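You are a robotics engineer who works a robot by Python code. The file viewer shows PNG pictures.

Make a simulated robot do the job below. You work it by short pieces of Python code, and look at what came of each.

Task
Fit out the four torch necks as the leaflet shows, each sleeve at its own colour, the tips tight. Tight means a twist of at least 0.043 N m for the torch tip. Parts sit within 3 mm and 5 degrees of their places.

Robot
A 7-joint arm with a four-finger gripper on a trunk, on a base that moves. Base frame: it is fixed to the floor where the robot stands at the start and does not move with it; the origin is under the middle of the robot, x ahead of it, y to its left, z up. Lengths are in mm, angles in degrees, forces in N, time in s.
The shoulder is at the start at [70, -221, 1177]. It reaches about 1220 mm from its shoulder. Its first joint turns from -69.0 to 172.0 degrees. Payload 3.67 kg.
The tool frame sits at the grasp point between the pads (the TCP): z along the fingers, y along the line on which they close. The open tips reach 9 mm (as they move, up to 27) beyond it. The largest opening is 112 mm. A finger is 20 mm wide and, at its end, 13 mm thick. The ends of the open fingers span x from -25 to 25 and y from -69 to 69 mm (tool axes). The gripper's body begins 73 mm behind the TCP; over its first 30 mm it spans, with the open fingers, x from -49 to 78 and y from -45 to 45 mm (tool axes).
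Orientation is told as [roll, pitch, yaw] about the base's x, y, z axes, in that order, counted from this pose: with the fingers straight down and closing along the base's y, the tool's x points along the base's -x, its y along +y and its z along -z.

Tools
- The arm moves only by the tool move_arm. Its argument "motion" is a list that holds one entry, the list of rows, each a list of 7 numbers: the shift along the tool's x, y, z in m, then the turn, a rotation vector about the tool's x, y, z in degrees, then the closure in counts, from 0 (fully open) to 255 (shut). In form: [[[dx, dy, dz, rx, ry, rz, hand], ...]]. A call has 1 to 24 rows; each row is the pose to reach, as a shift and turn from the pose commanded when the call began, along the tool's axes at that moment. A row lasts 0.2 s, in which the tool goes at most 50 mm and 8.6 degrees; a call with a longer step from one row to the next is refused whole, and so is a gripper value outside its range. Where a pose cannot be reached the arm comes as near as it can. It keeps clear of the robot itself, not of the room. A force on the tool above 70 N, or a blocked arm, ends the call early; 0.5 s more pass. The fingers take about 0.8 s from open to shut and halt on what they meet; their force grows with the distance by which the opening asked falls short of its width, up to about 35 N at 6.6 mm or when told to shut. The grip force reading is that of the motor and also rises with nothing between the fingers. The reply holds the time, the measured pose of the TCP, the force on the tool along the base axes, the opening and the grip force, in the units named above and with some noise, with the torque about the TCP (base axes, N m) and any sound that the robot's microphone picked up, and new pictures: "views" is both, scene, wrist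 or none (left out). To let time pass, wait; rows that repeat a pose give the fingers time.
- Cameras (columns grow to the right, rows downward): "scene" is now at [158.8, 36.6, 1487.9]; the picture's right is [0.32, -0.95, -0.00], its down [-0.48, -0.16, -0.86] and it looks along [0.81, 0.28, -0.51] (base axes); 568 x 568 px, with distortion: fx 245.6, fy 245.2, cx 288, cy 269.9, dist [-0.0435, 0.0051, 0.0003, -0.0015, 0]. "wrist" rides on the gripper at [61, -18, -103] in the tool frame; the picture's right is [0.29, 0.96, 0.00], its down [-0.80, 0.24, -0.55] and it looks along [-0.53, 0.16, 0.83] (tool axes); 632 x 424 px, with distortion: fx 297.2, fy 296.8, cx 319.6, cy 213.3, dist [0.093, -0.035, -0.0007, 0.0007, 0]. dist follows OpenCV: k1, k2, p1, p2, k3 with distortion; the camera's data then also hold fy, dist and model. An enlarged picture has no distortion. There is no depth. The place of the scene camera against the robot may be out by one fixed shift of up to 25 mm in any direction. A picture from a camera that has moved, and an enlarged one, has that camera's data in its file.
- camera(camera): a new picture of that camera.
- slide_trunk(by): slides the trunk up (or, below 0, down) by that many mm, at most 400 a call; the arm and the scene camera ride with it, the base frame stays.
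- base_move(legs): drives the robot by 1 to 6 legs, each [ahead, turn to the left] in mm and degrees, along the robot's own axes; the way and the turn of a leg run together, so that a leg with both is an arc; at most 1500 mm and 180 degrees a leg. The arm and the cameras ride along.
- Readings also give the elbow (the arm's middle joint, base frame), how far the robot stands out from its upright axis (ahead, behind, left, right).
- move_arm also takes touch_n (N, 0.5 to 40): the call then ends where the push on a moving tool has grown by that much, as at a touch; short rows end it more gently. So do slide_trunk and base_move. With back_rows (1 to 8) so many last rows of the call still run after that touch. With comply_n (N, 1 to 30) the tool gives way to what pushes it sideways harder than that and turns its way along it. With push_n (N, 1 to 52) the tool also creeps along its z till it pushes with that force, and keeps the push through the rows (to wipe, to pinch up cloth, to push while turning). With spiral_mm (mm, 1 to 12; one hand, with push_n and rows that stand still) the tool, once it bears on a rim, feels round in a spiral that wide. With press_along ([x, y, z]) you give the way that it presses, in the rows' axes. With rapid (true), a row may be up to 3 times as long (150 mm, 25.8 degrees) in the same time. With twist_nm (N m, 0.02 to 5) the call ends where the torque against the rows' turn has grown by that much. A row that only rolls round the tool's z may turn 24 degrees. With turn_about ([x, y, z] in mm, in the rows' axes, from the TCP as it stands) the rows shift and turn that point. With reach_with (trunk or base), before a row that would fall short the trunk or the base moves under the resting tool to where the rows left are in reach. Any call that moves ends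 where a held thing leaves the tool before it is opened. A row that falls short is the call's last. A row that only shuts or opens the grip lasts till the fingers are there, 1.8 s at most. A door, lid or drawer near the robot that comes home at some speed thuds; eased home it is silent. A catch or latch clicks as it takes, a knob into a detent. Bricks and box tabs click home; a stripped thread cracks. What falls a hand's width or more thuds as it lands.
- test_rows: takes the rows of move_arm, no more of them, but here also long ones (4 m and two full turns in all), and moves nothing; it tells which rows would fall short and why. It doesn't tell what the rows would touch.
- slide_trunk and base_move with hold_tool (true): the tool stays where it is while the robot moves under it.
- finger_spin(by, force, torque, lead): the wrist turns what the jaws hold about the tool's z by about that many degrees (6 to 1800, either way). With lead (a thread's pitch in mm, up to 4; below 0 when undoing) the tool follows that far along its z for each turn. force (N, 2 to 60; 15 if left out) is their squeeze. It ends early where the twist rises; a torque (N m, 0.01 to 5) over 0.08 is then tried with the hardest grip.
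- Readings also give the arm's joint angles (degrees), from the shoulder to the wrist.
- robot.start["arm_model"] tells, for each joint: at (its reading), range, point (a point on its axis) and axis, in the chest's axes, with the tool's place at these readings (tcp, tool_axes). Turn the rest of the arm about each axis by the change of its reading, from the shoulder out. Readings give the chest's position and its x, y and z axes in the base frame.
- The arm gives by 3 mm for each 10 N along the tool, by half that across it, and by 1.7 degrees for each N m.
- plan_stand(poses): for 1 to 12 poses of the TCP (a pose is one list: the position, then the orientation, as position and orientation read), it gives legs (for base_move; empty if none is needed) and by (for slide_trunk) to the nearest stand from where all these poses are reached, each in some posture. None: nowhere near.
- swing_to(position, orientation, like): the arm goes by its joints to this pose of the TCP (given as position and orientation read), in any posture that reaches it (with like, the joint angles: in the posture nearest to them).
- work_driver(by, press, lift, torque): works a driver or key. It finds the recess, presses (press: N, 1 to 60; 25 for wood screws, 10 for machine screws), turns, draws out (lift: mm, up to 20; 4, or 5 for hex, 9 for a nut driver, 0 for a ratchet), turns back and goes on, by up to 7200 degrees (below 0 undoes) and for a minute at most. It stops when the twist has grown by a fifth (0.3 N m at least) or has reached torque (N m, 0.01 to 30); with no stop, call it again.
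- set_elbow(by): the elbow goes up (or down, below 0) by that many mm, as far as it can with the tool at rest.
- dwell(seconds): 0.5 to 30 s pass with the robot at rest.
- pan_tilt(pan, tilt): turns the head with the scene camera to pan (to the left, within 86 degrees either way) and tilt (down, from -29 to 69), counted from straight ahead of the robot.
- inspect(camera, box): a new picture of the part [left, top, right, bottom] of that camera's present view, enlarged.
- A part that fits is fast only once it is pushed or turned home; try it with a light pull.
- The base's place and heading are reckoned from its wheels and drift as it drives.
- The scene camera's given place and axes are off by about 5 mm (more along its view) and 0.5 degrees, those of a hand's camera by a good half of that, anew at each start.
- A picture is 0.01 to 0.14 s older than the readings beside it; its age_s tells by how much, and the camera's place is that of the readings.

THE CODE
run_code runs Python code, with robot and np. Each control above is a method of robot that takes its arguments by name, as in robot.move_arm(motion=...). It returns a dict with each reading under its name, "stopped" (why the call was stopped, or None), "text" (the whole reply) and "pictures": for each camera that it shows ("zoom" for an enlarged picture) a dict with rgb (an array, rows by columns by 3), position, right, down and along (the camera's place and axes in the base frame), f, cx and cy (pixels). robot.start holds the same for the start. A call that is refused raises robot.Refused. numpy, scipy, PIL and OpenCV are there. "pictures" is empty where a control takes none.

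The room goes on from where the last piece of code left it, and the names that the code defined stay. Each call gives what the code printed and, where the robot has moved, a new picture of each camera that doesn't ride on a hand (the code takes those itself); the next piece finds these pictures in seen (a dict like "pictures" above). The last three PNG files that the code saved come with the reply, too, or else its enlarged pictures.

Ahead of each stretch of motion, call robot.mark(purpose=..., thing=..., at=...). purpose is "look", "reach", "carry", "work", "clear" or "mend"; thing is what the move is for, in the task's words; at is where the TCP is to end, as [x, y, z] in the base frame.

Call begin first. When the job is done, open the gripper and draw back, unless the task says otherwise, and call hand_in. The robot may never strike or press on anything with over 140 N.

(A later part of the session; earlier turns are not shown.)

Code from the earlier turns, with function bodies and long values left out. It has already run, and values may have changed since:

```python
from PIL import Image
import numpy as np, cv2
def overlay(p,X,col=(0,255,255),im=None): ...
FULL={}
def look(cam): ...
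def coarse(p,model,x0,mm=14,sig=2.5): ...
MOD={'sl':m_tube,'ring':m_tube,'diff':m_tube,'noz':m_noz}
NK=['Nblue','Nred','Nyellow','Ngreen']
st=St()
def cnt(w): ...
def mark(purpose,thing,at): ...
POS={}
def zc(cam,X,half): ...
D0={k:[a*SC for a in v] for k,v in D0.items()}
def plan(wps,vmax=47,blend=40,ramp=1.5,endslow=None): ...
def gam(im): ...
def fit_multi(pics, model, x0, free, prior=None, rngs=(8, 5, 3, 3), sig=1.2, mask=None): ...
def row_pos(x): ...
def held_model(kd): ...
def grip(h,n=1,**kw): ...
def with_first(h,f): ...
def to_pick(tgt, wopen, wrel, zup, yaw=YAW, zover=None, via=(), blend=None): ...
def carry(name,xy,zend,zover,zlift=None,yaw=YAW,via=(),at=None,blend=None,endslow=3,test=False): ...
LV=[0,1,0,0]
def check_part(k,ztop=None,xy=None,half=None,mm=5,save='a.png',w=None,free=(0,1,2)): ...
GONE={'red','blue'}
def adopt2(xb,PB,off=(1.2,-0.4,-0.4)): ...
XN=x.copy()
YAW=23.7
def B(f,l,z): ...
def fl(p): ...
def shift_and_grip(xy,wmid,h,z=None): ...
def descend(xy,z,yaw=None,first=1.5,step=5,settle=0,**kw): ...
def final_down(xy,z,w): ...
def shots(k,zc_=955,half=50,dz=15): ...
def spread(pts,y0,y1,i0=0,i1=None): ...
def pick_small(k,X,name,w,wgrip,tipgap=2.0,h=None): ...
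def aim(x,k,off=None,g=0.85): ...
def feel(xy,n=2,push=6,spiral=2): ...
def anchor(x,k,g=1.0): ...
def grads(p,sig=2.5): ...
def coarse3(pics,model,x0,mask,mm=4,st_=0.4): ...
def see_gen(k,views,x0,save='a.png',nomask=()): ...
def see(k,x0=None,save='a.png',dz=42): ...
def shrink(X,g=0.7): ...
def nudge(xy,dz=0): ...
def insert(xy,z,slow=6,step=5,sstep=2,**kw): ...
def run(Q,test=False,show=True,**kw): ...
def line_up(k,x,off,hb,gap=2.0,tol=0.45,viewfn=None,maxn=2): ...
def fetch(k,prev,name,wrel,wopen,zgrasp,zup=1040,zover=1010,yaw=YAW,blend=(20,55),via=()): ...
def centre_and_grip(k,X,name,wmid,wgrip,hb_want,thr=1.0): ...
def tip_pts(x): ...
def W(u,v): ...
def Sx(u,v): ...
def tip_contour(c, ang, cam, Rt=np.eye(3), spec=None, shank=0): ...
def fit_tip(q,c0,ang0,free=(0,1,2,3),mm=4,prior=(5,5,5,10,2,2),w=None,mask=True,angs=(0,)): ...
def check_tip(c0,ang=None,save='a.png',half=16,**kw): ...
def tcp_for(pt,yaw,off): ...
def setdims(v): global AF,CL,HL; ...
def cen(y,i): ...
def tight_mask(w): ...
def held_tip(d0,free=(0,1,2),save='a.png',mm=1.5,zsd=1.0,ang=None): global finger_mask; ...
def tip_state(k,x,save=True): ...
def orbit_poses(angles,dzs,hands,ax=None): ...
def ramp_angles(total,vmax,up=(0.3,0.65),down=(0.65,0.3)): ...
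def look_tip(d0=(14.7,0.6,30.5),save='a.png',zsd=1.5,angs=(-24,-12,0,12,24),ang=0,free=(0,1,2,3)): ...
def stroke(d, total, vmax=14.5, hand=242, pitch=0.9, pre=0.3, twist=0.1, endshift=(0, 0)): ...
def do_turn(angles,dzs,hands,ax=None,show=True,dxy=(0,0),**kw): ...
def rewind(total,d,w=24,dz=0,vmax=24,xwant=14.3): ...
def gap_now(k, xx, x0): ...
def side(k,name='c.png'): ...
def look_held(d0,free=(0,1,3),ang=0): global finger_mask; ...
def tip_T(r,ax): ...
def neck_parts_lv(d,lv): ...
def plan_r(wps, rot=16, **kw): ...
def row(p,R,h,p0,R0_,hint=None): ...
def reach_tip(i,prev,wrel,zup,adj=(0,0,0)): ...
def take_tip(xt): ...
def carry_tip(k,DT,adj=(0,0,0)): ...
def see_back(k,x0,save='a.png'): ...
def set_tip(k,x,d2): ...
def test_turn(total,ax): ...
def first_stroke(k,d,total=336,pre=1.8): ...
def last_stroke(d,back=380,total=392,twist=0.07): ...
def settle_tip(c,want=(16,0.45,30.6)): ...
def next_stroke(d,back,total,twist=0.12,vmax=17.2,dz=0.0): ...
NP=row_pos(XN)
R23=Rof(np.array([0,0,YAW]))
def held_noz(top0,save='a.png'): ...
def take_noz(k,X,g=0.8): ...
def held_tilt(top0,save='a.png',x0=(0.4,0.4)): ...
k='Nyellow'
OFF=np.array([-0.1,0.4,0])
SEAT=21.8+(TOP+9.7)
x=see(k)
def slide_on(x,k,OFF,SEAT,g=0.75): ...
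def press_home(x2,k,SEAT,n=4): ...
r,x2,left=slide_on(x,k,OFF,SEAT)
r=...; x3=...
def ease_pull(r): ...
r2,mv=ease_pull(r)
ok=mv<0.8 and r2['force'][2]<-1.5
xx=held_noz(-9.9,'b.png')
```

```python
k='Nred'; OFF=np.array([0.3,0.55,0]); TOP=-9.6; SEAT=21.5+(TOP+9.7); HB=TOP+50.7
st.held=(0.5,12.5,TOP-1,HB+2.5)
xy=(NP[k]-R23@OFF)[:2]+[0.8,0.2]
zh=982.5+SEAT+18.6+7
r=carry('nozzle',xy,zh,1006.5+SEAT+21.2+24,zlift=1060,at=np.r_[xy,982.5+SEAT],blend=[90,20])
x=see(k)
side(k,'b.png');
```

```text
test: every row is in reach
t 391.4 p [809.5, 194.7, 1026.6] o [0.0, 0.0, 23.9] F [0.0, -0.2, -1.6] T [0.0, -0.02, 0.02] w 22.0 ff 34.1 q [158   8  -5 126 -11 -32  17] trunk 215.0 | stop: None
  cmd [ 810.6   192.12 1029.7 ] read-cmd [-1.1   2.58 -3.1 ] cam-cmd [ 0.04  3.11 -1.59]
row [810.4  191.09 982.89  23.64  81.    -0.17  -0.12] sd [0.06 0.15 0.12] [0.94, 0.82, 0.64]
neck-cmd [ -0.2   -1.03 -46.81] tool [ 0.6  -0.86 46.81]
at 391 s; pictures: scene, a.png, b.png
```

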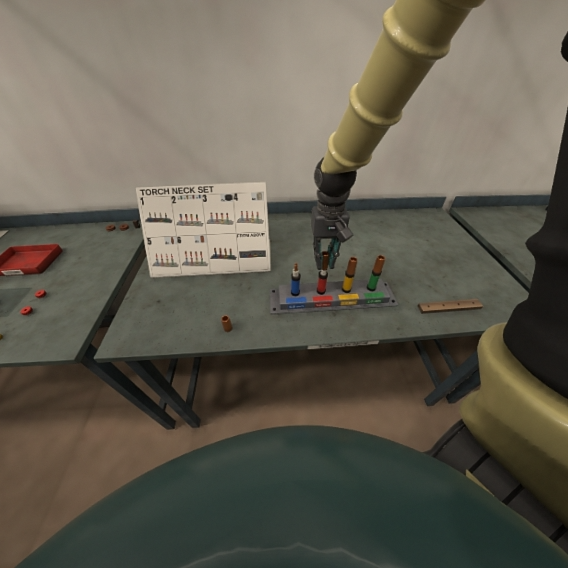

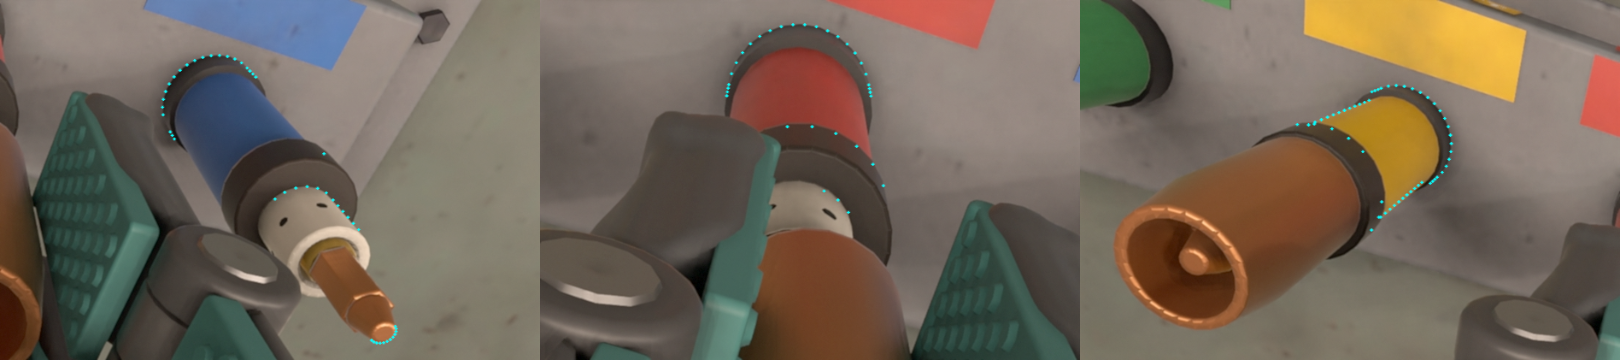

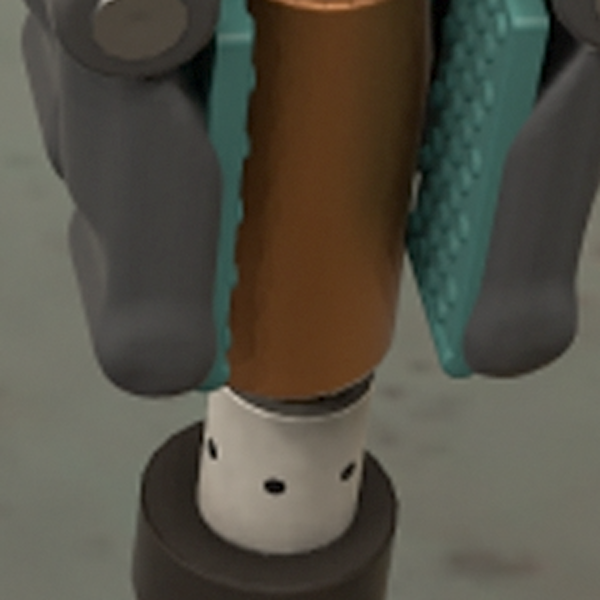

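```python
r,x2,left=slide_on(x,k,OFF,SEAT,g=0.7)
if left<8.5: r,x3=press_home(x2,k,SEAT)
```

```text
t 393.2 p [812.2, 192.5, 1022.4] o [0.0, 0.1, 23.9] F [-0.3, -0.3, 0.6] T [0.02, 0.02, 0.01] w 22.0 ff 34.1 q [157   9  -5 126 -12 -31  17] trunk 215.0 | stop: stopped in row 7: the force on the tool changed by as much as was asked; the commanded pose now lies on the row's line, as far along as the tool got
  cmd [ 810.81  191.13 1025.1 ] read-cmd [ 1.39  1.37 -2.7 ] cam-cmd [ 1.76  2.23 -2.  ]
row [809.13 191.65 983.93  23.62  81.    -0.22  -0.08] sd [0.06 0.14 0.11] [0.94, 0.83, 0.64]
neck-cmd [ -1.68   0.52 -41.16] tool [ 1.25  1.15 41.17]
left to go 19.566144383359493
at 393 s; pictures: scene, a.png
```

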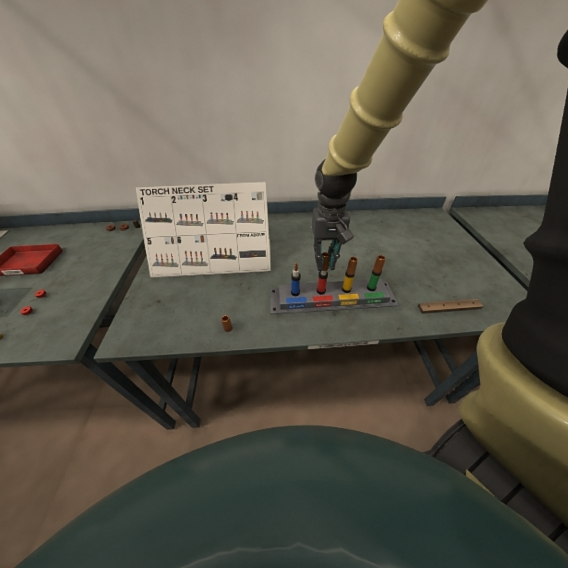

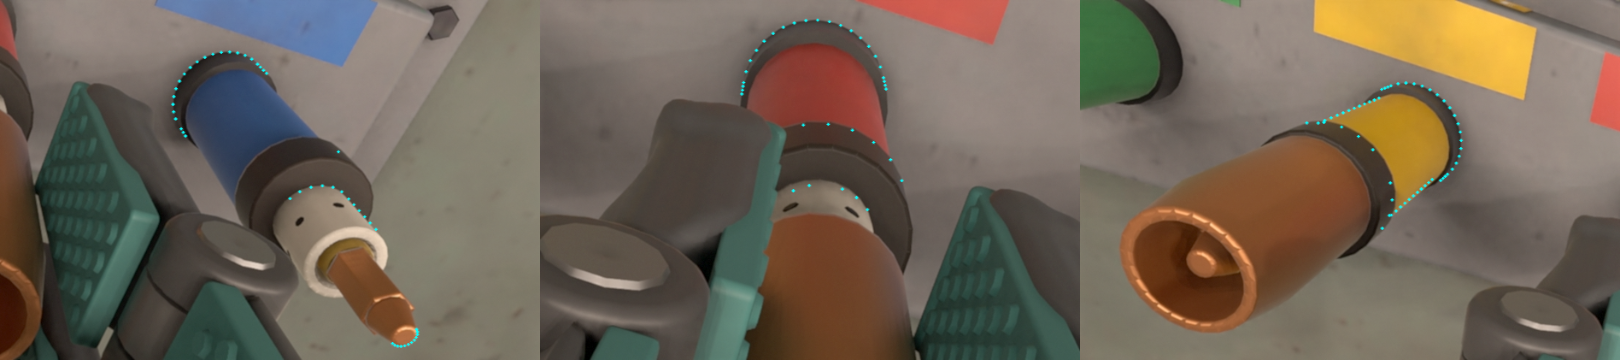

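```python
xy=(st.c+st.R@np.array([1.2,0.5,0]))[:2]
mark('mend','nozzle',np.r_[xy,x2[2]+SEAT]); p0=st.p.copy()
r=feel(xy,n=2,push=26,spiral=2); print(r['text']); print('moved',st.p-p0)
x3=see(k,x2); d=st.R.T@(row_pos(x3)[k]-st.c); print('left to go',d[2]-SEAT)
s=zc('scene',row_pos(XN)[k]+[0,0,-18],22); Image.fromarray(cv2.resize(gam(s['rgb'],)[134:434,134:434],(750,750),interpolation=cv2.INTER_CUBIC)).save('b.png')
```

```text
t 397.6 p [809.8, 192.0, 1002.0] o [0.0, 0.1, 24.0] F [-4.1, -1.4, 2.2] T [0.01, 0.07, 0.05] w 21.9 ff 33.7 q [155   8  -5 126 -12 -29  17] trunk 215.0 | stop: stopped in row 2: it sank and bears again, or is held from two sides; the commanded pose is now the measured one mean force: [-0.44, -0.48, 7.68] the tool went since the first touch: [-0.5, 0.1, -13.7] heard: snap
  cmd reset [ 808.62  190.57 1003.95]
  cmd [ 808.62  190.57 1003.95] read-cmd [ 1.18  1.43 -1.95] cam-cmd [ 1.98  2.17 -2.75]
t: 397.6
position: [809.8, 192.0, 1002.0]
orientation: [0.0, 0.1, 24.0]
force: [-4.1, -1.4, 2.2]
mean force: [-0.44, -0.48, 7.68]
ft_torque: [0.01, 0.07, 0.05]
grip_width: 21.9
finger_force: 33.7
joint angles: [155.2, 8.4, -5.1, 126.3, -11.5, -28.7, 17.0]
elbow: [605.7, 28.0, 1625.9]
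joints allow a turn about the tool's z of: [120.0, -240.0]
the tool went since the first touch: [-0.5, 0.1, -13.7]
trunk travel left (down, up): [-625.0, 215.0]
robot x, y, heading: [170.7, 59.8, 39.2]
stands out: [636.0, 280.0, 300.0, 368.0]
chest position: [171.3, 60.0, 1175.9]
chest axes: [[0.7763, 0.6304, 0.0002], [-0.6304, 0.7763, 0.0002], [-0.0001, -0.0003, 1.0]]
head pan, tilt: [-20.0, 43.9]
heard: snap
stopped in row 2: it sank and bears again, or is held from two sides; the commanded pose is now the measured one
moved [ -2.4  -0.5 -20.4]
row [809.15 190.9  983.24  23.65  81.    -0.33   0.04] sd [0.07 0.15 0.14] [0.89, 0.88, 0.77]
neck-cmd [  0.53   0.33 -20.71] tool [-0.66  0.08 20.71]
left to go -0.891277900626001
at 398 s; pictures: scene, a.png, b.png
```

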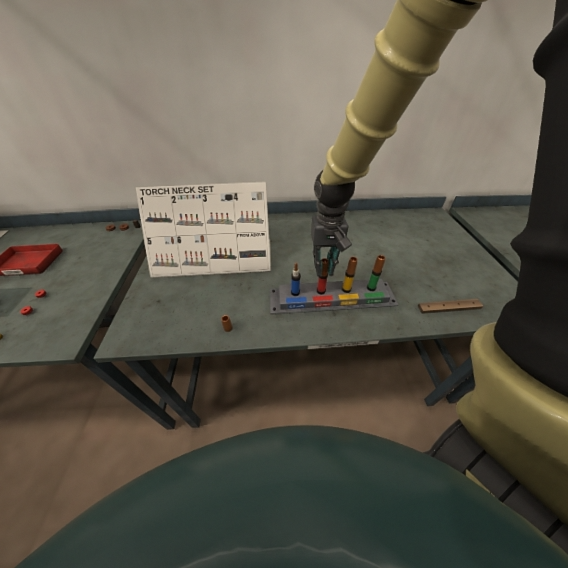

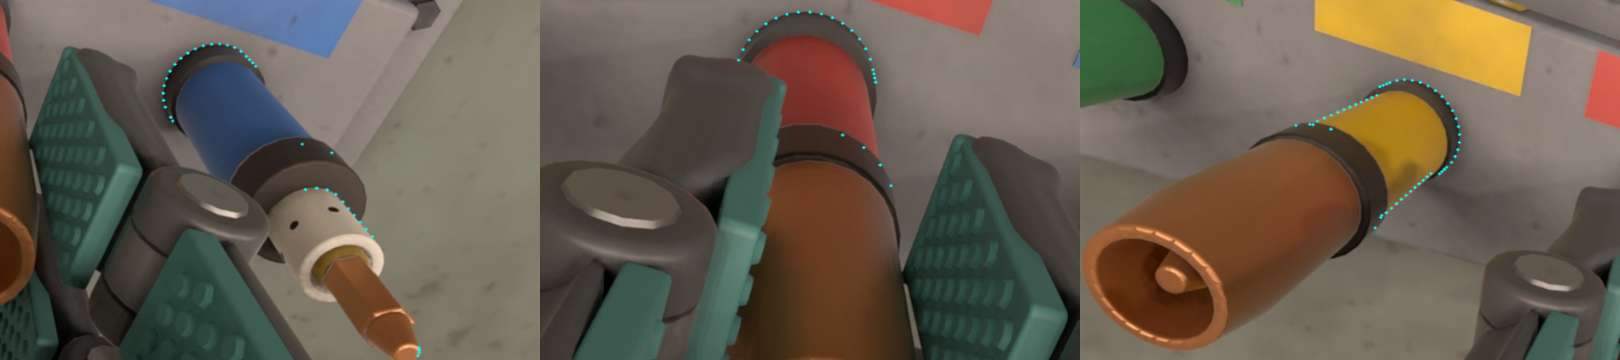

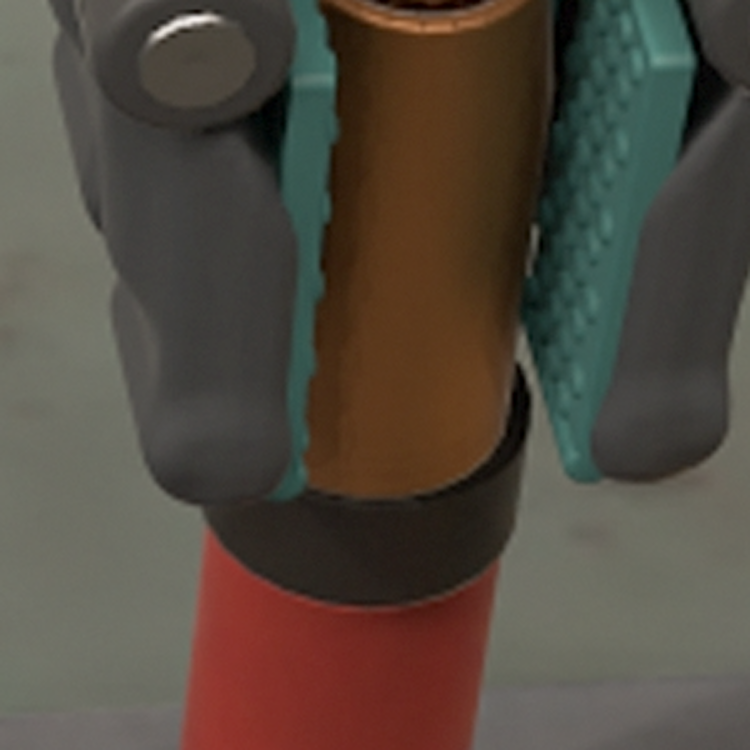

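```python
Qt=to_pick(np.r_[POS['nozC'][:2],893.0],42,36,1064,yaw=YAW,zover=1040,blend=[22,85]); t=run(Qt,test=True)
print(np.round(Qt,1))
if 'every row' in t:
    r2,mv=ease_pull(r)
    ok=mv<0.8 and r2['force'][2]<-1.5
    print(ok)
    if ok:
        st.c=st.c+0.7*(row_pos(XN)[k]-row_pos(x3)[k]); FULL.clear(); LV[1]=5
        X=fetch('nozC','nozzle','nozzle',36,42,893.0,zup=1064,zover=1040,blend=(22,85))
        side(k,'a.png')
```

```text
test: every row is in reach
[[ 808.6  190.6 1003.9    0.     0.1   24.   173. ]
 [ 808.6  190.6 1019.3    0.     0.1   24.   169.4]
 [ 801.8  198.4 1061.     0.     0.    24.   159.5]
 [ 771.7  232.8 1059.5    0.     0.    23.9  159. ]
 [ 741.5  267.3 1055.7    0.     0.    23.9  159. ]
 [ 711.4  301.8 1052.     0.     0.    23.9  159. ]
 [ 681.2  336.3 1048.3    0.     0.    23.8  159. ]
 [ 651.3  370.5 1041.9    0.     0.    23.8  159. ]
 [ 626.2  399.3 1017.6    0.     0.    23.7  159. ]
 [ 614.8  412.3  975.7    0.     0.    23.7  159. ]
 [ 613.8  413.4  929.8    0.     0.    23.7  159. ]
 [ 613.8  413.4  902.2    0.     0.    23.7  159. ]
 [ 613.8  413.4  893.     0.     0.    23.7  159. ]]
t 398.1 p [809.8, 192.0, 1002.0] o [0.0, 0.1, 24.0] F [-4.7, 0.1, -6.3] T [0.03, 0.02, -0.07] w 21.9 ff 33.9 q [155   8  -5 126 -12 -29  17] trunk 215.0 | stop: None
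  cmd [ 808.62  190.57 1005.45] read-cmd [ 1.18  1.43 -3.45] cam-cmd [ 1.98  2.07 -4.25]
moved [0. 0. 0.]
True
test: every row is in reach
t 399.6 p [810.2, 191.9, 1001.9] o [0.1, 0.1, 24.0] F [-0.5, -1.1, 0.1] T [-0.02, 0.01, -0.02] w 35.6 ff 0.1 q [155   8  -5 126 -12 -29  17] trunk 215.0 | stop: None mean force: [-0.59, 0.27, -0.96]
t 402.3 p [617.3, 415.2, 891.0] o [0.1, -0.1, 23.4] F [0.0, -0.4, -0.7] T [0.01, -0.01, 0.04] w 41.6 ff 0.0 q [143 -14  19 122  -3 -19  42] trunk 215.0 | stop: None
  cmd [613.83 413.37 893.  ] read-cmd [ 3.47  1.83 -2.  ] cam-cmd [ 3.96  2.17 -1.85]
nozC [609.9  411.81 901.78] tilt [0. 0.] sd [0.09 0.08 0.17] good 0.82 tool [ 4.21  0.15 -8.79] bottom z 851.04
at 402 s; pictures: scene, b.png, a.png
```

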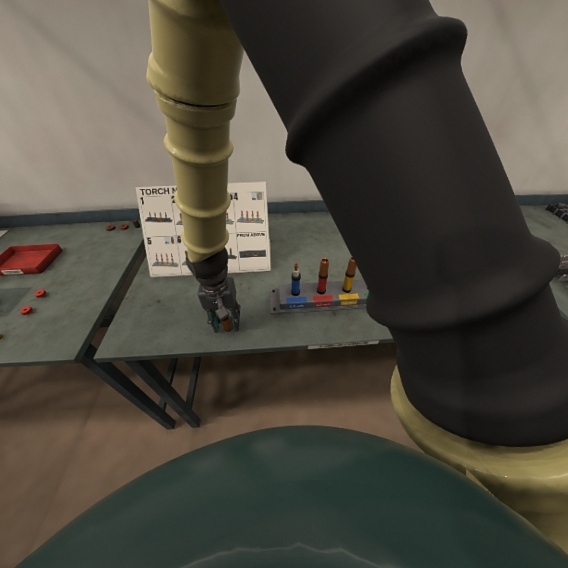

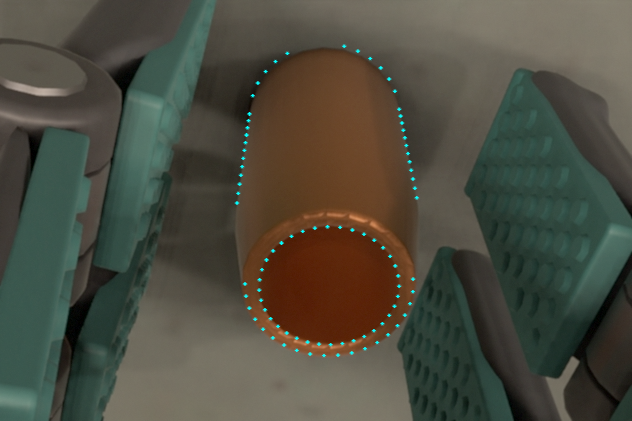

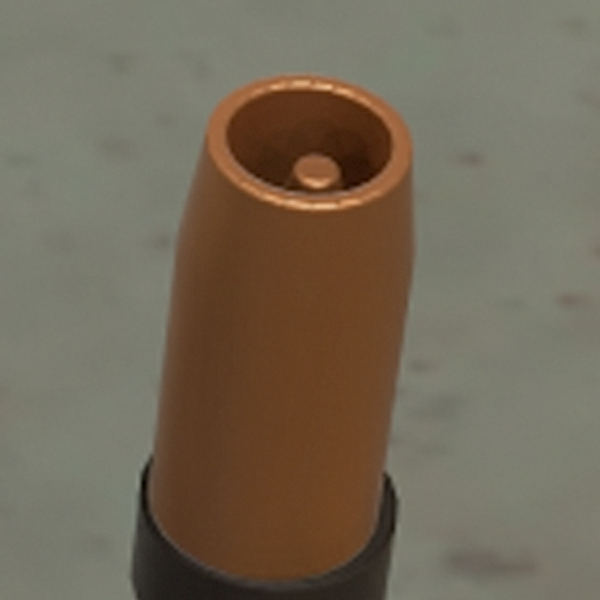

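```python
xy=st.c[:2]+0.8*((X-st.R@np.array([0.3,0.4,0]))[:2]-st.c[:2])
mark('reach','nozzle',np.r_[xy,st.c[2]])
run(np.array([np.r_[xy,st.c[2],st.co,cnt(37)],np.r_[xy,st.c[2],st.co,cnt(31)]]))
X=check_part('nozC',mm=3,save=None)
d=st.R.T@(X-st.c)
if abs(d[0]-0.3)<1.1 and abs(d[1]-0.4)<2:
    grip(cnt(15)); GONE.add('nozC')
    xx=held_noz(d[2],'b.png'); top,bot=held_tilt(xx[2])
```

```text
t 403.0 p [613.9, 413.8, 890.5] o [0.1, -0.1, 23.4] F [1.1, -0.4, -0.8] T [0.02, -0.01, 0.0] w 30.8 ff 0.0 q [143 -14  19 123  -3 -18  42] trunk 215.0 | stop: None
  cmd [611.03 411.92 893.  ] read-cmd [ 2.87  1.88 -2.5 ] cam-cmd [ 3.06  2.62 -1.15]
nozC [610.23 411.58 901.66] tilt [0. 0.] sd [0.12 0.1  0.21] good 0.8 tool [ 0.86  0.02 -8.66] bottom z 850.91
t 403.7 p [614.1, 413.8, 890.7] o [0.1, 0.0, 23.4] F [-0.4, 0.1, 0.4] T [-0.03, 0.0, -0.01] w 21.6 ff 34.3 q [143 -14  19 122  -3 -18  42] trunk 215.0 | stop: None mean force: [0.26, 0.03, 0.04]
held [ 0.35  0.21 -8.63] [0.17 0.07 0.26] 0.81
top [ 0.51  0.2  -8.81] bot [-0.04  0.27 41.93] tilt [ 0.4  -0.49] sd [0.12 0.11 0.24 0.14 0.1 ] 0.88
at 404 s; pictures: scene, b.png, a.png
```

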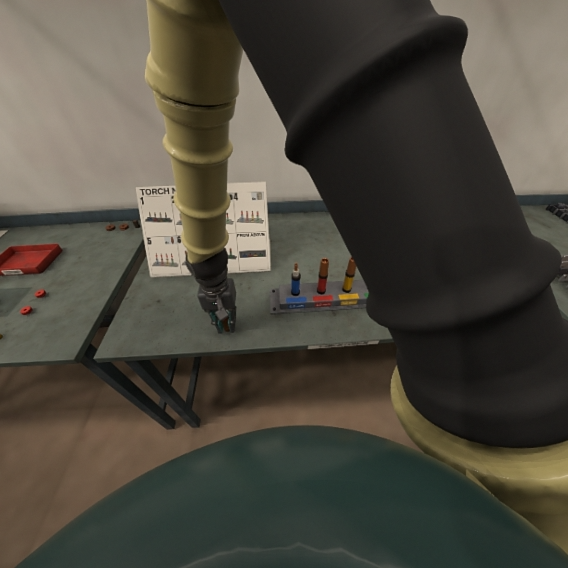

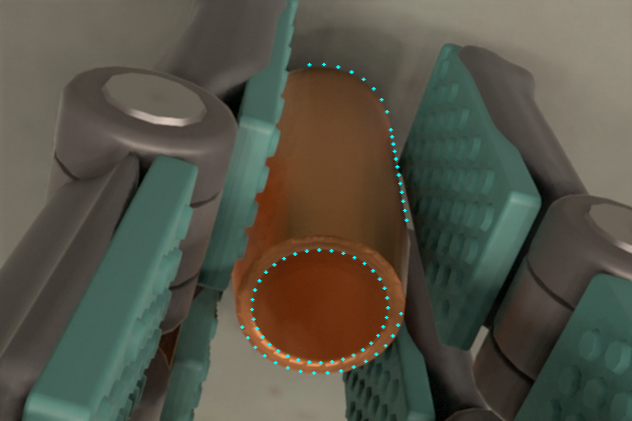

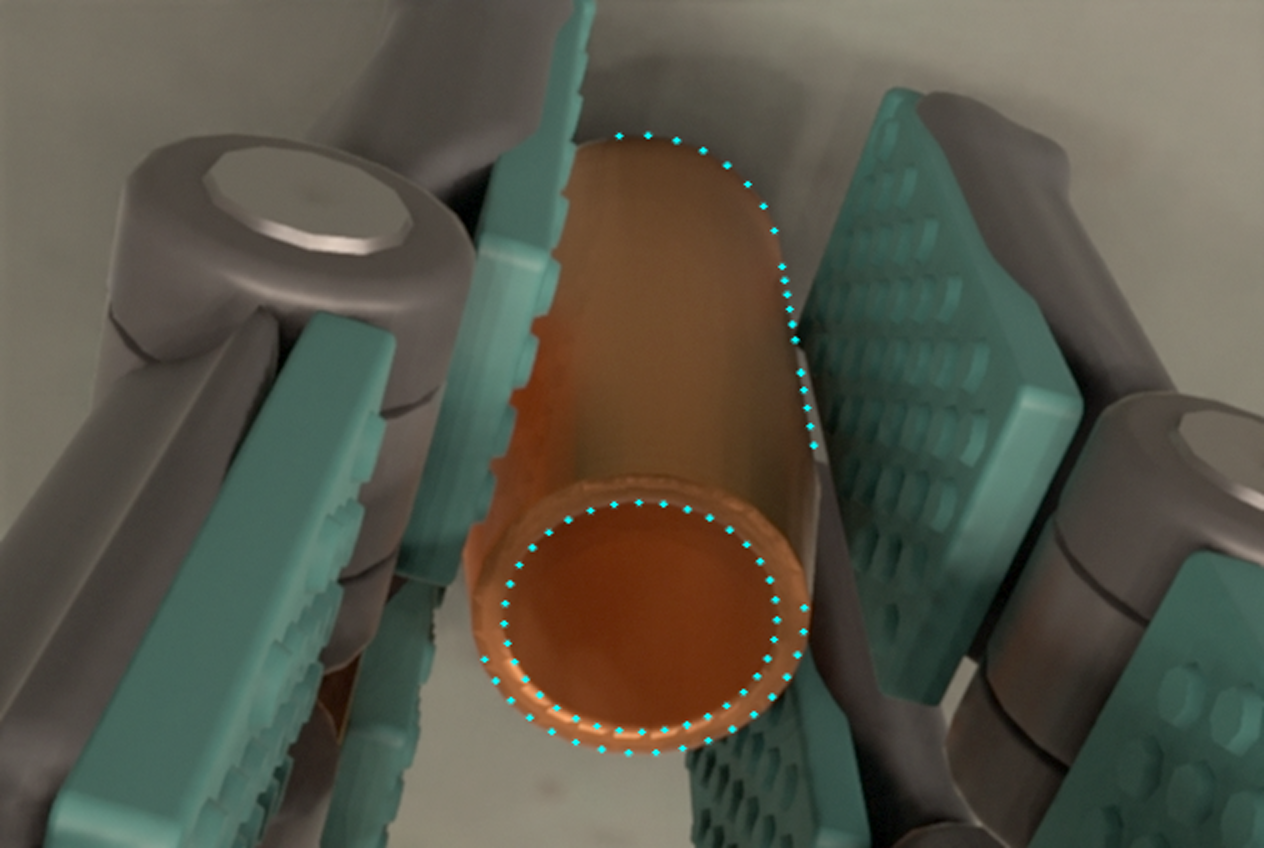

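```python
k='Nblue'; OFF=np.array([-0.1,0.5,0]); TOP=-8.7; SEAT=21.2+(TOP+9.7); HB=TOP+50.7
st.held=(0.3,12.5,TOP-1,HB+2.5)
xy=(NP[k]-R23@OFF)[:2]+[-0.6,-0.6]
zh=982.5+SEAT+18.6+7.5
r=carry('nozzle',xy,zh,1006.5+SEAT+21.2+24,zlift=1066,at=np.r_[xy,982.5+SEAT],blend=[90,20])
x=see(k)
side(k,'b.png');
```

```text
test: every row is in reach
t 406.5 p [777.7, 266.7, 1029.4] o [0.1, 0.0, 23.4] F [0.9, -0.3, -1.0] T [0.0, -0.04, 0.02] w 21.6 ff 33.4 q [156   6   4 124 -14 -33  28] trunk 215.0 | stop: None
  cmd [ 776.23  265.36 1030.8 ] read-cmd [ 1.47  1.34 -1.4 ] cam-cmd [ 1.3   1.71 -0.36]
row [808.49 190.64 981.83  23.49  81.    -0.47   0.01] sd [0.18 0.15 0.36] [0.87, 0.86]
neck-cmd [ -0.02  -0.43 -48.97] tool [ 0.19 -0.47 48.97]
at 407 s; pictures: scene, a.png, b.png
```

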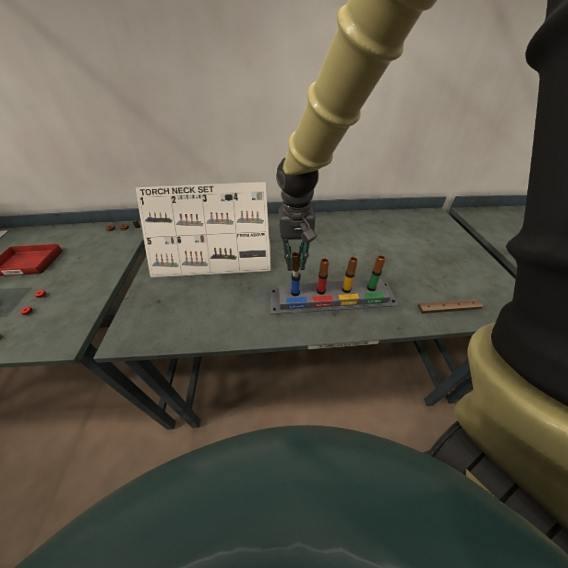

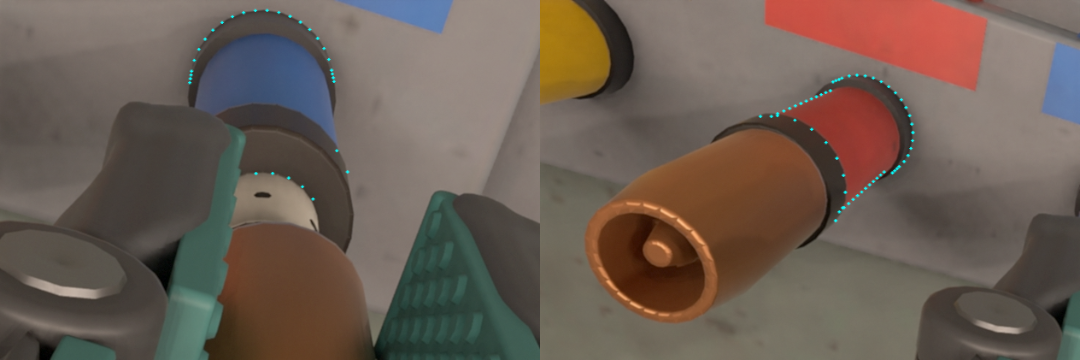

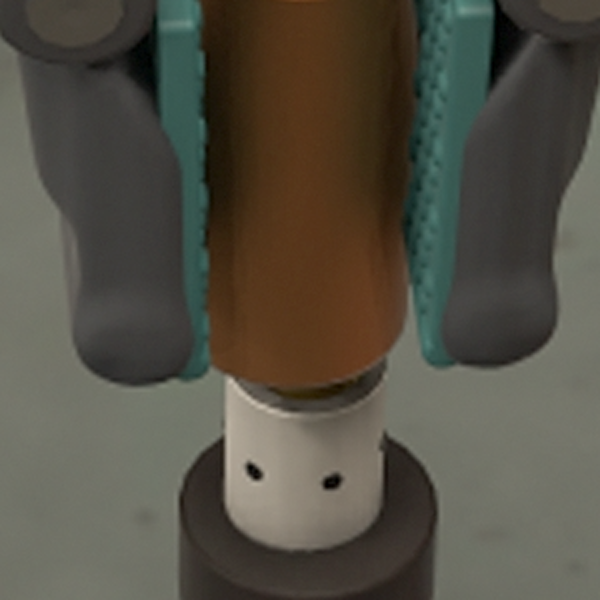

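```python
xy=aim(x,k,OFF,0.5)
mark('work','nozzle',np.r_[xy,x[2]+SEAT]); p0=st.p.copy()
r=feel(xy,n=2,push=26,spiral=2); print(r['text']); print('moved',st.p-p0)
x3=see(k,x); d=st.R.T@(row_pos(x3)[k]-st.c); print('left to go',d[2]-SEAT)
s=zc('scene',row_pos(XN)[k]+[0,0,-18],22); Image.fromarray(cv2.resize(gam(s['rgb'],)[134:434,134:434],(750,750),interpolation=cv2.INTER_CUBIC)).save('b.png')
```

```text
t 410.8 p [778.9, 265.5, 1003.1] o [-0.6, -0.1, 23.5] F [-3.1, -1.9, 1.3] T [-0.09, 0.07, -0.01] w 21.0 ff 33.2 q [153   5   3 124 -14 -30  28] trunk 215.0 | stop: stopped in row 2: it sank and bears again, or is held from two sides; the commanded pose is now the measured one mean force: [0.1, -1.47, 7.64] the tool went since the first touch: [0.4, -1.0, -19.3] heard: snap
  cmd reset [ 776.97  264.01 1003.69]
  cmd [ 776.97  264.01 1003.69] read-cmd [ 1.93  1.49 -0.59] cam-cmd [ 0.85  1.56 -1.17]
t: 410.8
position: [778.9, 265.5, 1003.1]
orientation: [-0.6, -0.1, 23.5]
force: [-3.1, -1.9, 1.3]
mean force: [0.1, -1.47, 7.64]
ft_torque: [-0.09, 0.07, -0.01]
grip_width: 21.0
finger_force: 33.2
joint angles: [153.2, 5.4, 3.4, 124.1, -14.0, -30.1, 28.4]
elbow: [603.2, 62.2, 1623.4]
joints allow a turn about the tool's z of: [100.0, -250.0]
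the tool went since the first touch: [0.4, -1.0, -19.3]
trunk travel left (down, up): [-625.0, 215.0]
robot x, y, heading: [170.7, 59.8, 39.2]
stands out: [665.0, 280.0, 300.0, 332.0]
chest position: [171.3, 58.5, 1176.2]
chest axes: [[0.7763, 0.6304, 0.0003], [-0.6304, 0.7763, 0.0001], [-0.0002, -0.0003, 1.0]]
head pan, tilt: [-20.0, 43.9]
heard: snap
stopped in row 2: it sank and bears again, or is held from two sides; the commanded pose is now the measured one
moved [  1.2  -1.2 -26.3]
row [808.68 190.83 981.7   23.63  81.    -0.54  -0.42] sd [0.19 0.15 0.34] [0.91, 0.95]
neck-cmd [ -0.77   1.02 -21.99] tool [ 0.33  1.47 21.98]
left to go -0.22033056224180925
at 411 s; pictures: scene, a.png, b.png
```

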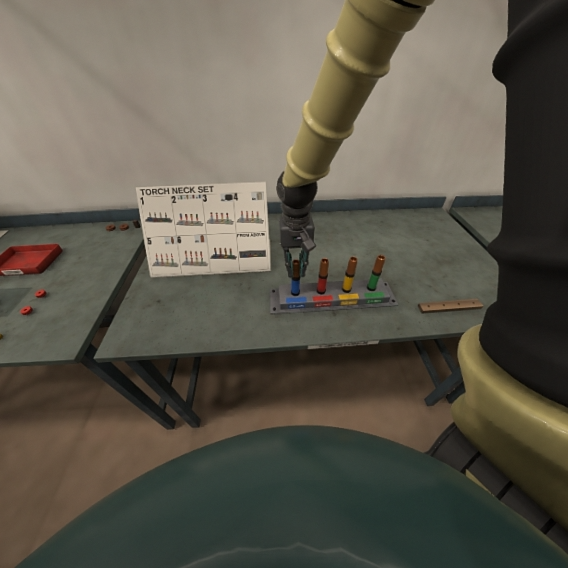

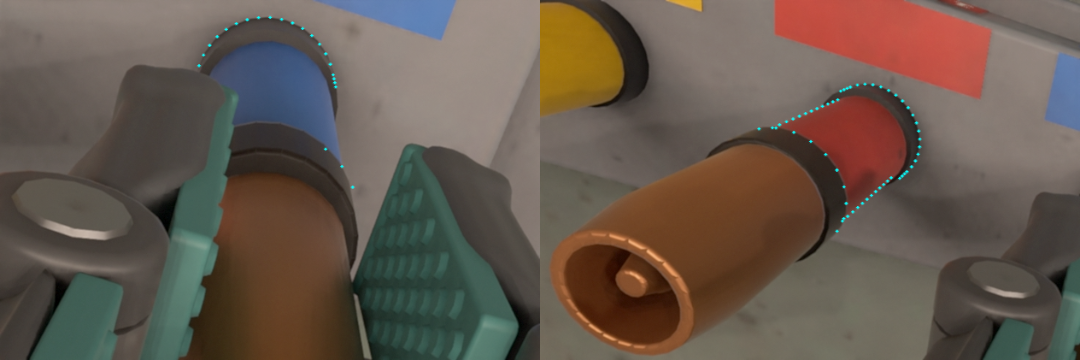

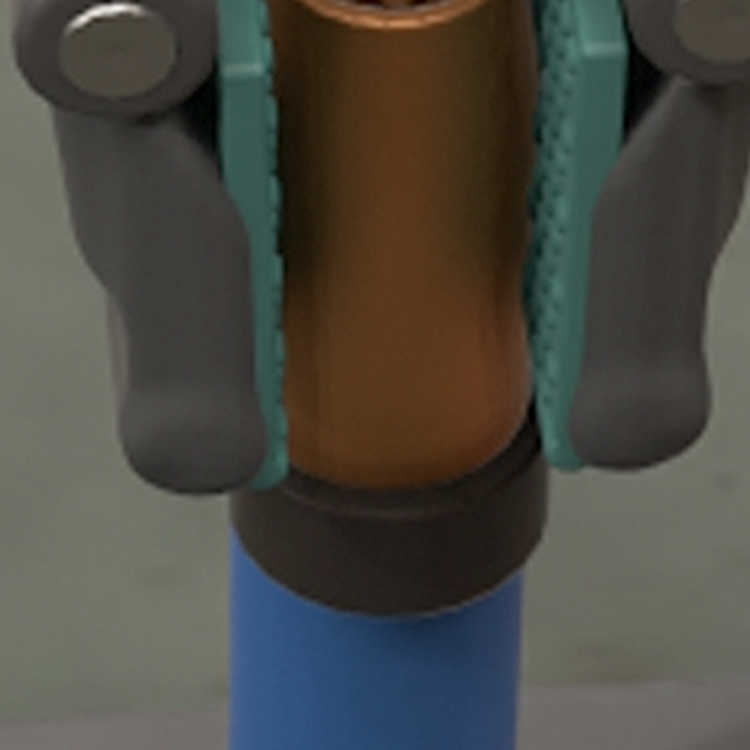

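```python
r2,mv=ease_pull(r)
ok=mv<0.8 and r2['force'][2]<-1.5
print(ok)
if ok:
    LV[0]=5; st.held=None
    back=-np.array([np.cos(np.radians(YAW)),np.sin(np.radians(YAW)),0])
    end=np.r_[st.c[:2],1165]+70*back
    wps=[(np.r_[st.c[:2],1075],st.co[2],cnt(50)),(end,st.co[2],0)]
    Q=with_first(cnt(36),lambda:plan(wps,blend=[25],endslow=2.5)); print(np.round(Q,1))
    t=run(Q,test=True)
    if 'every row' in t:
        mark('clear','nozzle',end); grip(Q[0][6]); r=run(Q[1:])
```

```text
t 411.4 p [778.9, 265.5, 1003.1] o [-0.5, 0.0, 23.5] F [-4.7, -1.1, -5.2] T [0.01, 0.12, -0.08] w 21.0 ff 34.0 q [153   5   4 124 -14 -30  28] trunk 215.0 | stop: None
  cmd [ 776.97  264.01 1005.19] read-cmd [ 1.93  1.49 -2.09] cam-cmd [ 0.81  1.65 -2.74]
moved [0. 0. 0.]
True
[[ 777.   264.  1005.2   -0.6   -0.1   23.5  173. ]
 [ 777.   264.  1019.9   -0.5   -0.1   23.5  166.3]
 [ 775.8  263.5 1063.8   -0.1   -0.    23.5  144.3]
 [ 757.4  255.4 1102.4    0.     0.    23.5   98. ]
 [ 732.7  244.6 1137.2    0.     0.    23.5   43.6]
 [ 717.8  238.  1158.     0.     0.    23.5   10.9]
 [ 712.9  235.9 1165.     0.     0.    23.5    0. ]]
test: every row is in reach
t 412.9 p [779.4, 265.4, 1003.0] o [-0.5, 0.1, 23.5] F [0.8, 0.0, -0.3] T [0.0, -0.02, 0.0] w 35.6 ff 0.1 q [153   6   3 124 -14 -30  28] trunk 215.0 | stop: None mean force: [-0.36, -0.04, -1.39]
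t 414.7 p [715.3, 237.6, 1163.1] o [0.0, -0.2, 23.4] F [0.0, 0.3, 0.5] T [0.0, 0.02, -0.01] w 111.5 ff 0.0 q [170  24  18 128 -33 -54  51] trunk 215.0 | stop: None
  cmd [ 712.88  235.87 1165.  ] read-cmd [ 2.42  1.73 -1.9 ] cam-cmd [3.75 1.67 0.12]
at 415 s; pictures: scene
```

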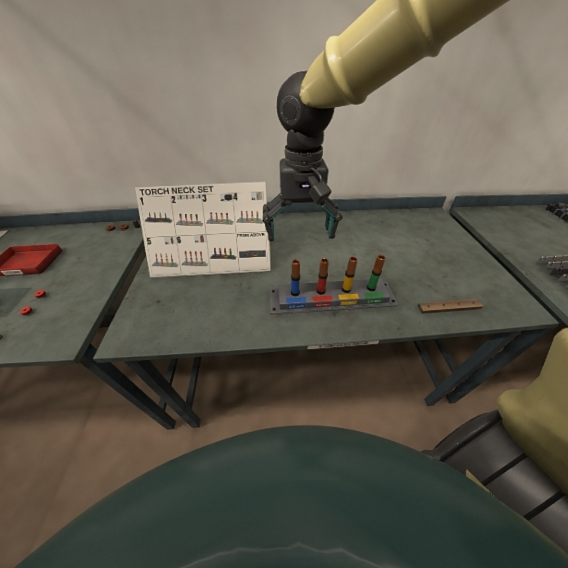

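```python
a=robot.inspect(camera='scene',box=[265,215,403,353])['pictures']['zoom']['rgb']
Image.fromarray(gam(a)).resize((1136,1136),Image.BICUBIC).crop((0,250,1136,850)).save('a.png')
ims=[]
for kk in NK:
    s=zc('scene',row_pos(XN)[kk]+[0,0,-28],55); ims.append(cv2.resize(gam(s['rgb'])[34:534,144:424],(448,800),interpolation=cv2.INTER_CUBIC))
Image.fromarray(np.hstack(ims)).save('b.png')
f=look('wrist'); Image.fromarray(gam(f['rgb'])).resize((1264,848),Image.BICUBIC).save('c.png')
# heights of the nozzle tops in the scene picture
for kk in NK:
    P=row_pos(XN)[kk]; q=zc('scene',P+[0,0,5],32)
    try:
        x_,info,sd=fit_multi([q],held_model('noz'),np.r_[P+[0,0,30.5],0,0,D0['noz']],[0,1,2,3,4],prior=[0.5,0.5,5,5,5]+[1]*5,rngs=(20,14,10,6,4,3))
        print(kk,x_[:3]-P,'tilt',x_[3:5],info[0]['good'])
    except Exception as e: print(kk,e)
```

```text
Nblue [-4.4  -1.69 34.61] tilt [-1.25  2.67] 0.8
Nred [ 0.15  1.46 29.07] tilt [-0.37 -0.54] 0.92
Nyellow [ 0.13  1.46 29.2 ] tilt [-0.38 -0.66] 0.88
Ngreen [ 1.32  2.52 28.87] tilt [-0.14 -0.97] 0.88
at 415 s; pictures: a.png, b.png, c.png
```

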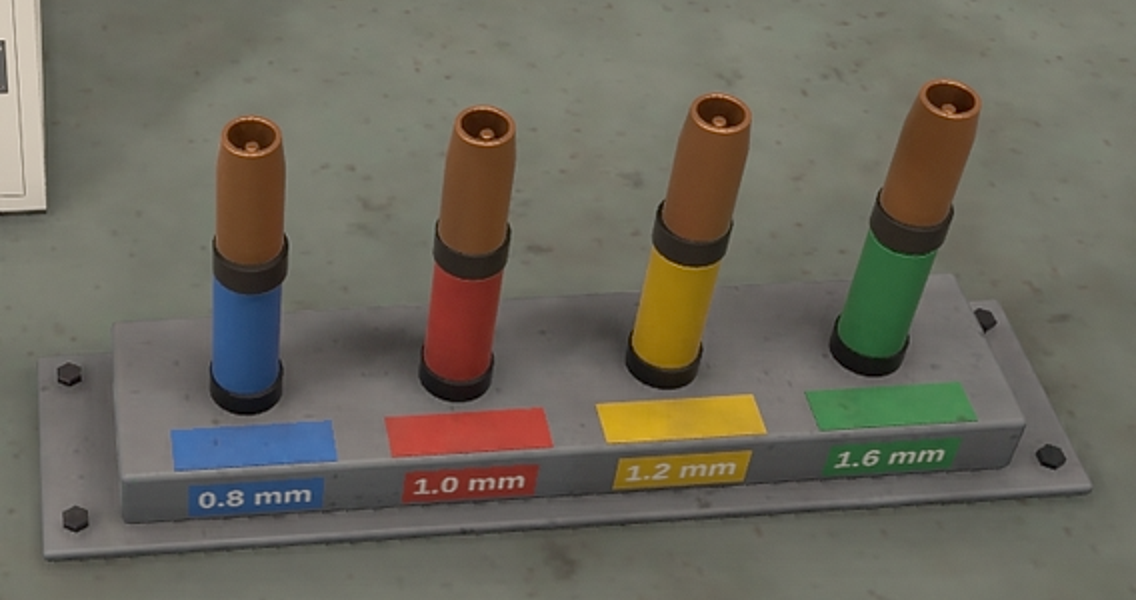

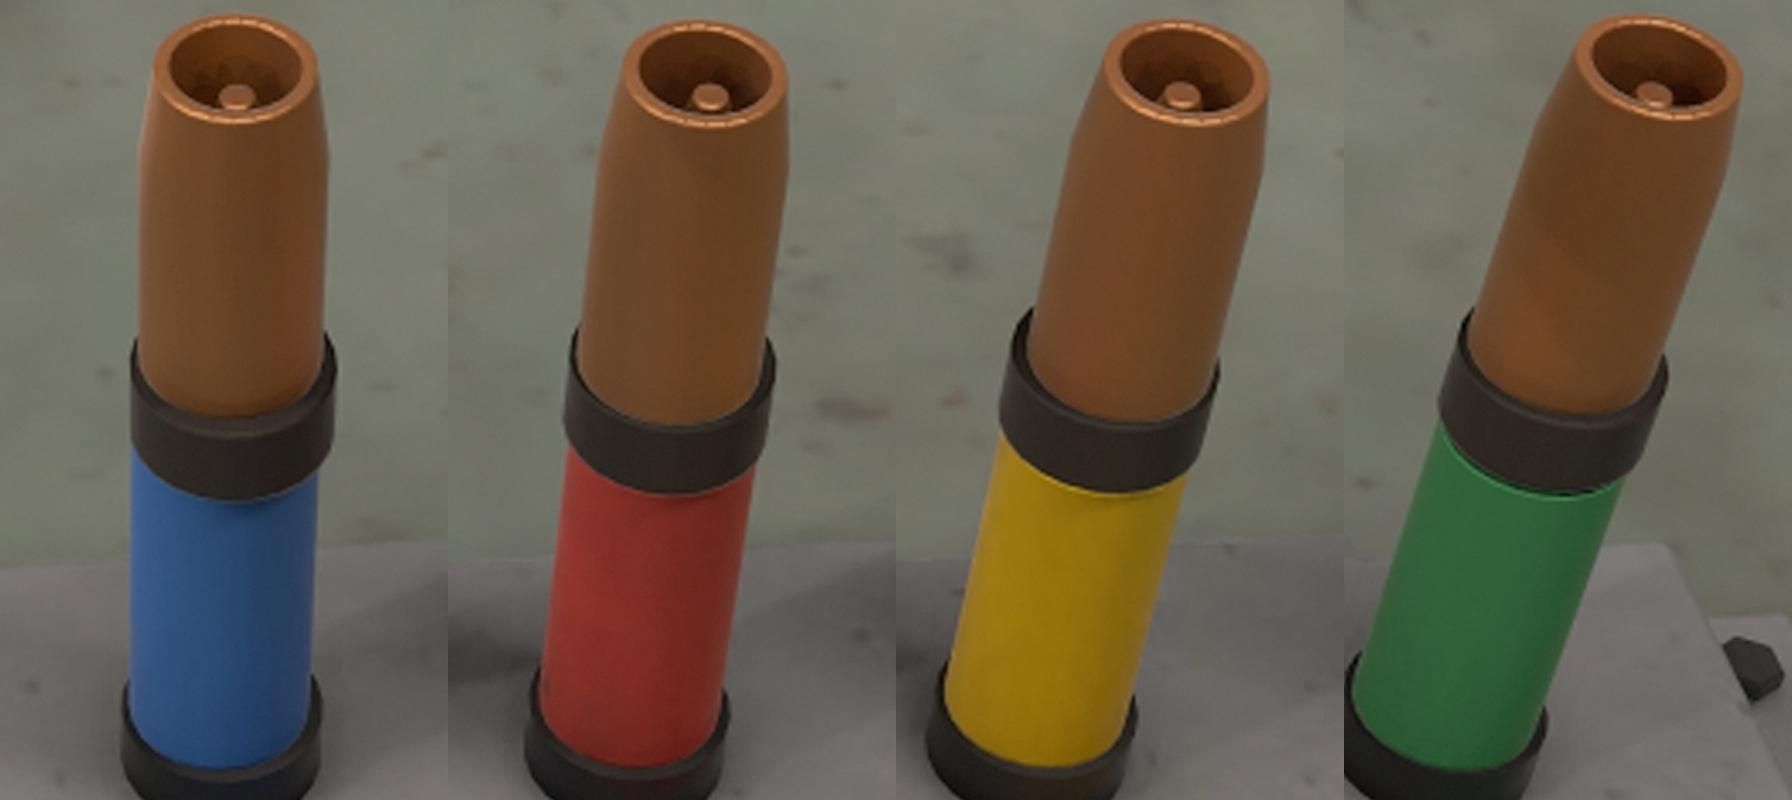

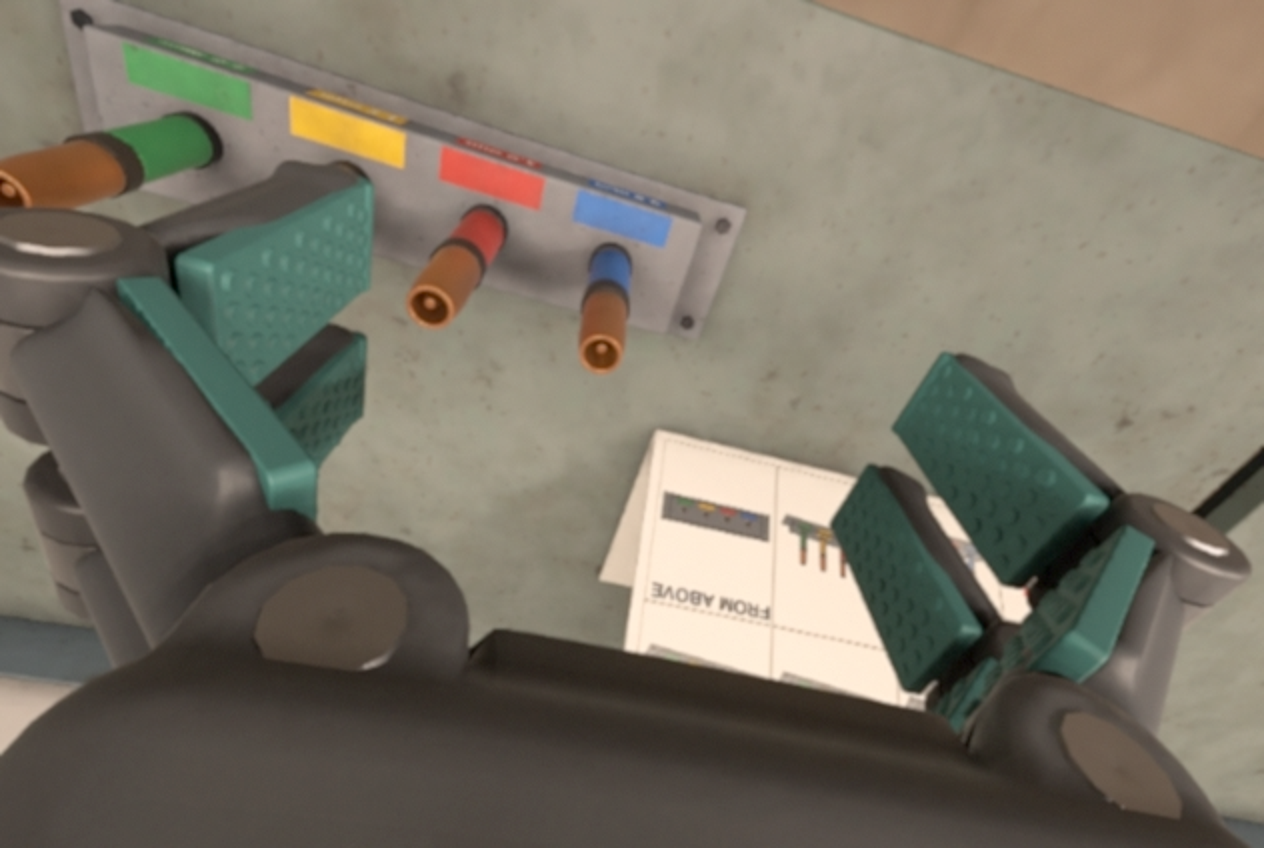

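```python
for kk in NK:
    P=row_pos(XN)[kk]; q=zc('scene',P+[0,0,5],32)
    x_,info,sd=fit_multi([q],held_model('noz'),np.r_[P+[0.3,1.6,29.3],0,0,D0['noz']],[2,3,4],rngs=(10,6,4,3))
    print(kk,'scene, xy fixed',x_[:3]-P,'tilt',x_[3:5],info[0]['good'])
ims=[]
for kk in NK[:2]:
    P=row_pos(XN)[kk]; qs=[zc('scene',P+[0,0,5],32),zc('wrist',P+[0,0,8],32)]
    x0=coarse(qs[1],MOD['noz'],np.r_[P+[0,0,29.5],D0['noz']],6)
    xw,info,sd=fit_multi([qs[1]],held_model('noz'),np.r_[x0[:2],P[2]+29.5,0,0,D0['noz']],[0,1],rngs=(16,12,8,5,3))
    x_,info,sd=fit_multi(qs,held_model('noz'),xw,[0,1,2,3,4],rngs=(24,16,12,8,5,3))
    print(kk,'both',x_[:3]-P,'tilt',x_[3:5],[i['good'] for i in info])
    ims.append(gam(overlay(qs[1],info[1]['X'][info[1]['w']>0.2])))
Image.fromarray(np.hstack(ims)).save('a.png')
```

```text
Nblue scene, xy fixed [ 0.3   1.6  28.45] tilt [-2.1  -3.78] 0.57
Nred scene, xy fixed [ 0.3   1.6  28.91] tilt [-0.56 -0.54] 0.94
Nyellow scene, xy fixed [ 0.3   1.6  29.05] tilt [-0.61 -0.66] 0.91
Ngreen scene, xy fixed [ 0.3   1.6  28.18] tilt [ 1.12 -3.75] 0.62
Nblue both [-2.14 -2.85 32.25] tilt [-1.72  2.65] [0.4, 0.58]
Nred both [-4.41 -0.95 32.68] tilt [-0.38 -0.49] [0.5, 0.95]
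at 415 s; pictures: a.png
```

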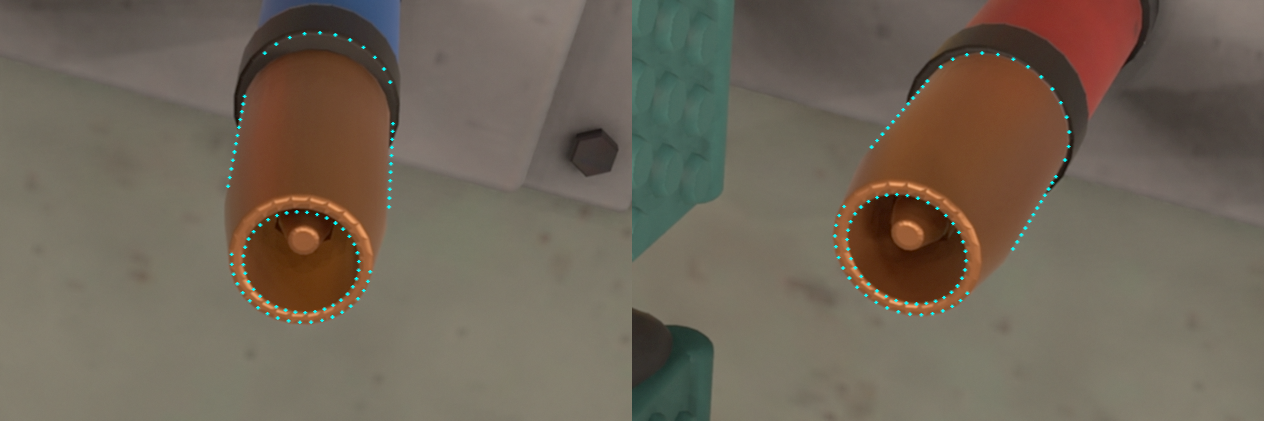

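Request:
hand_in()

```text
Handed in.
```

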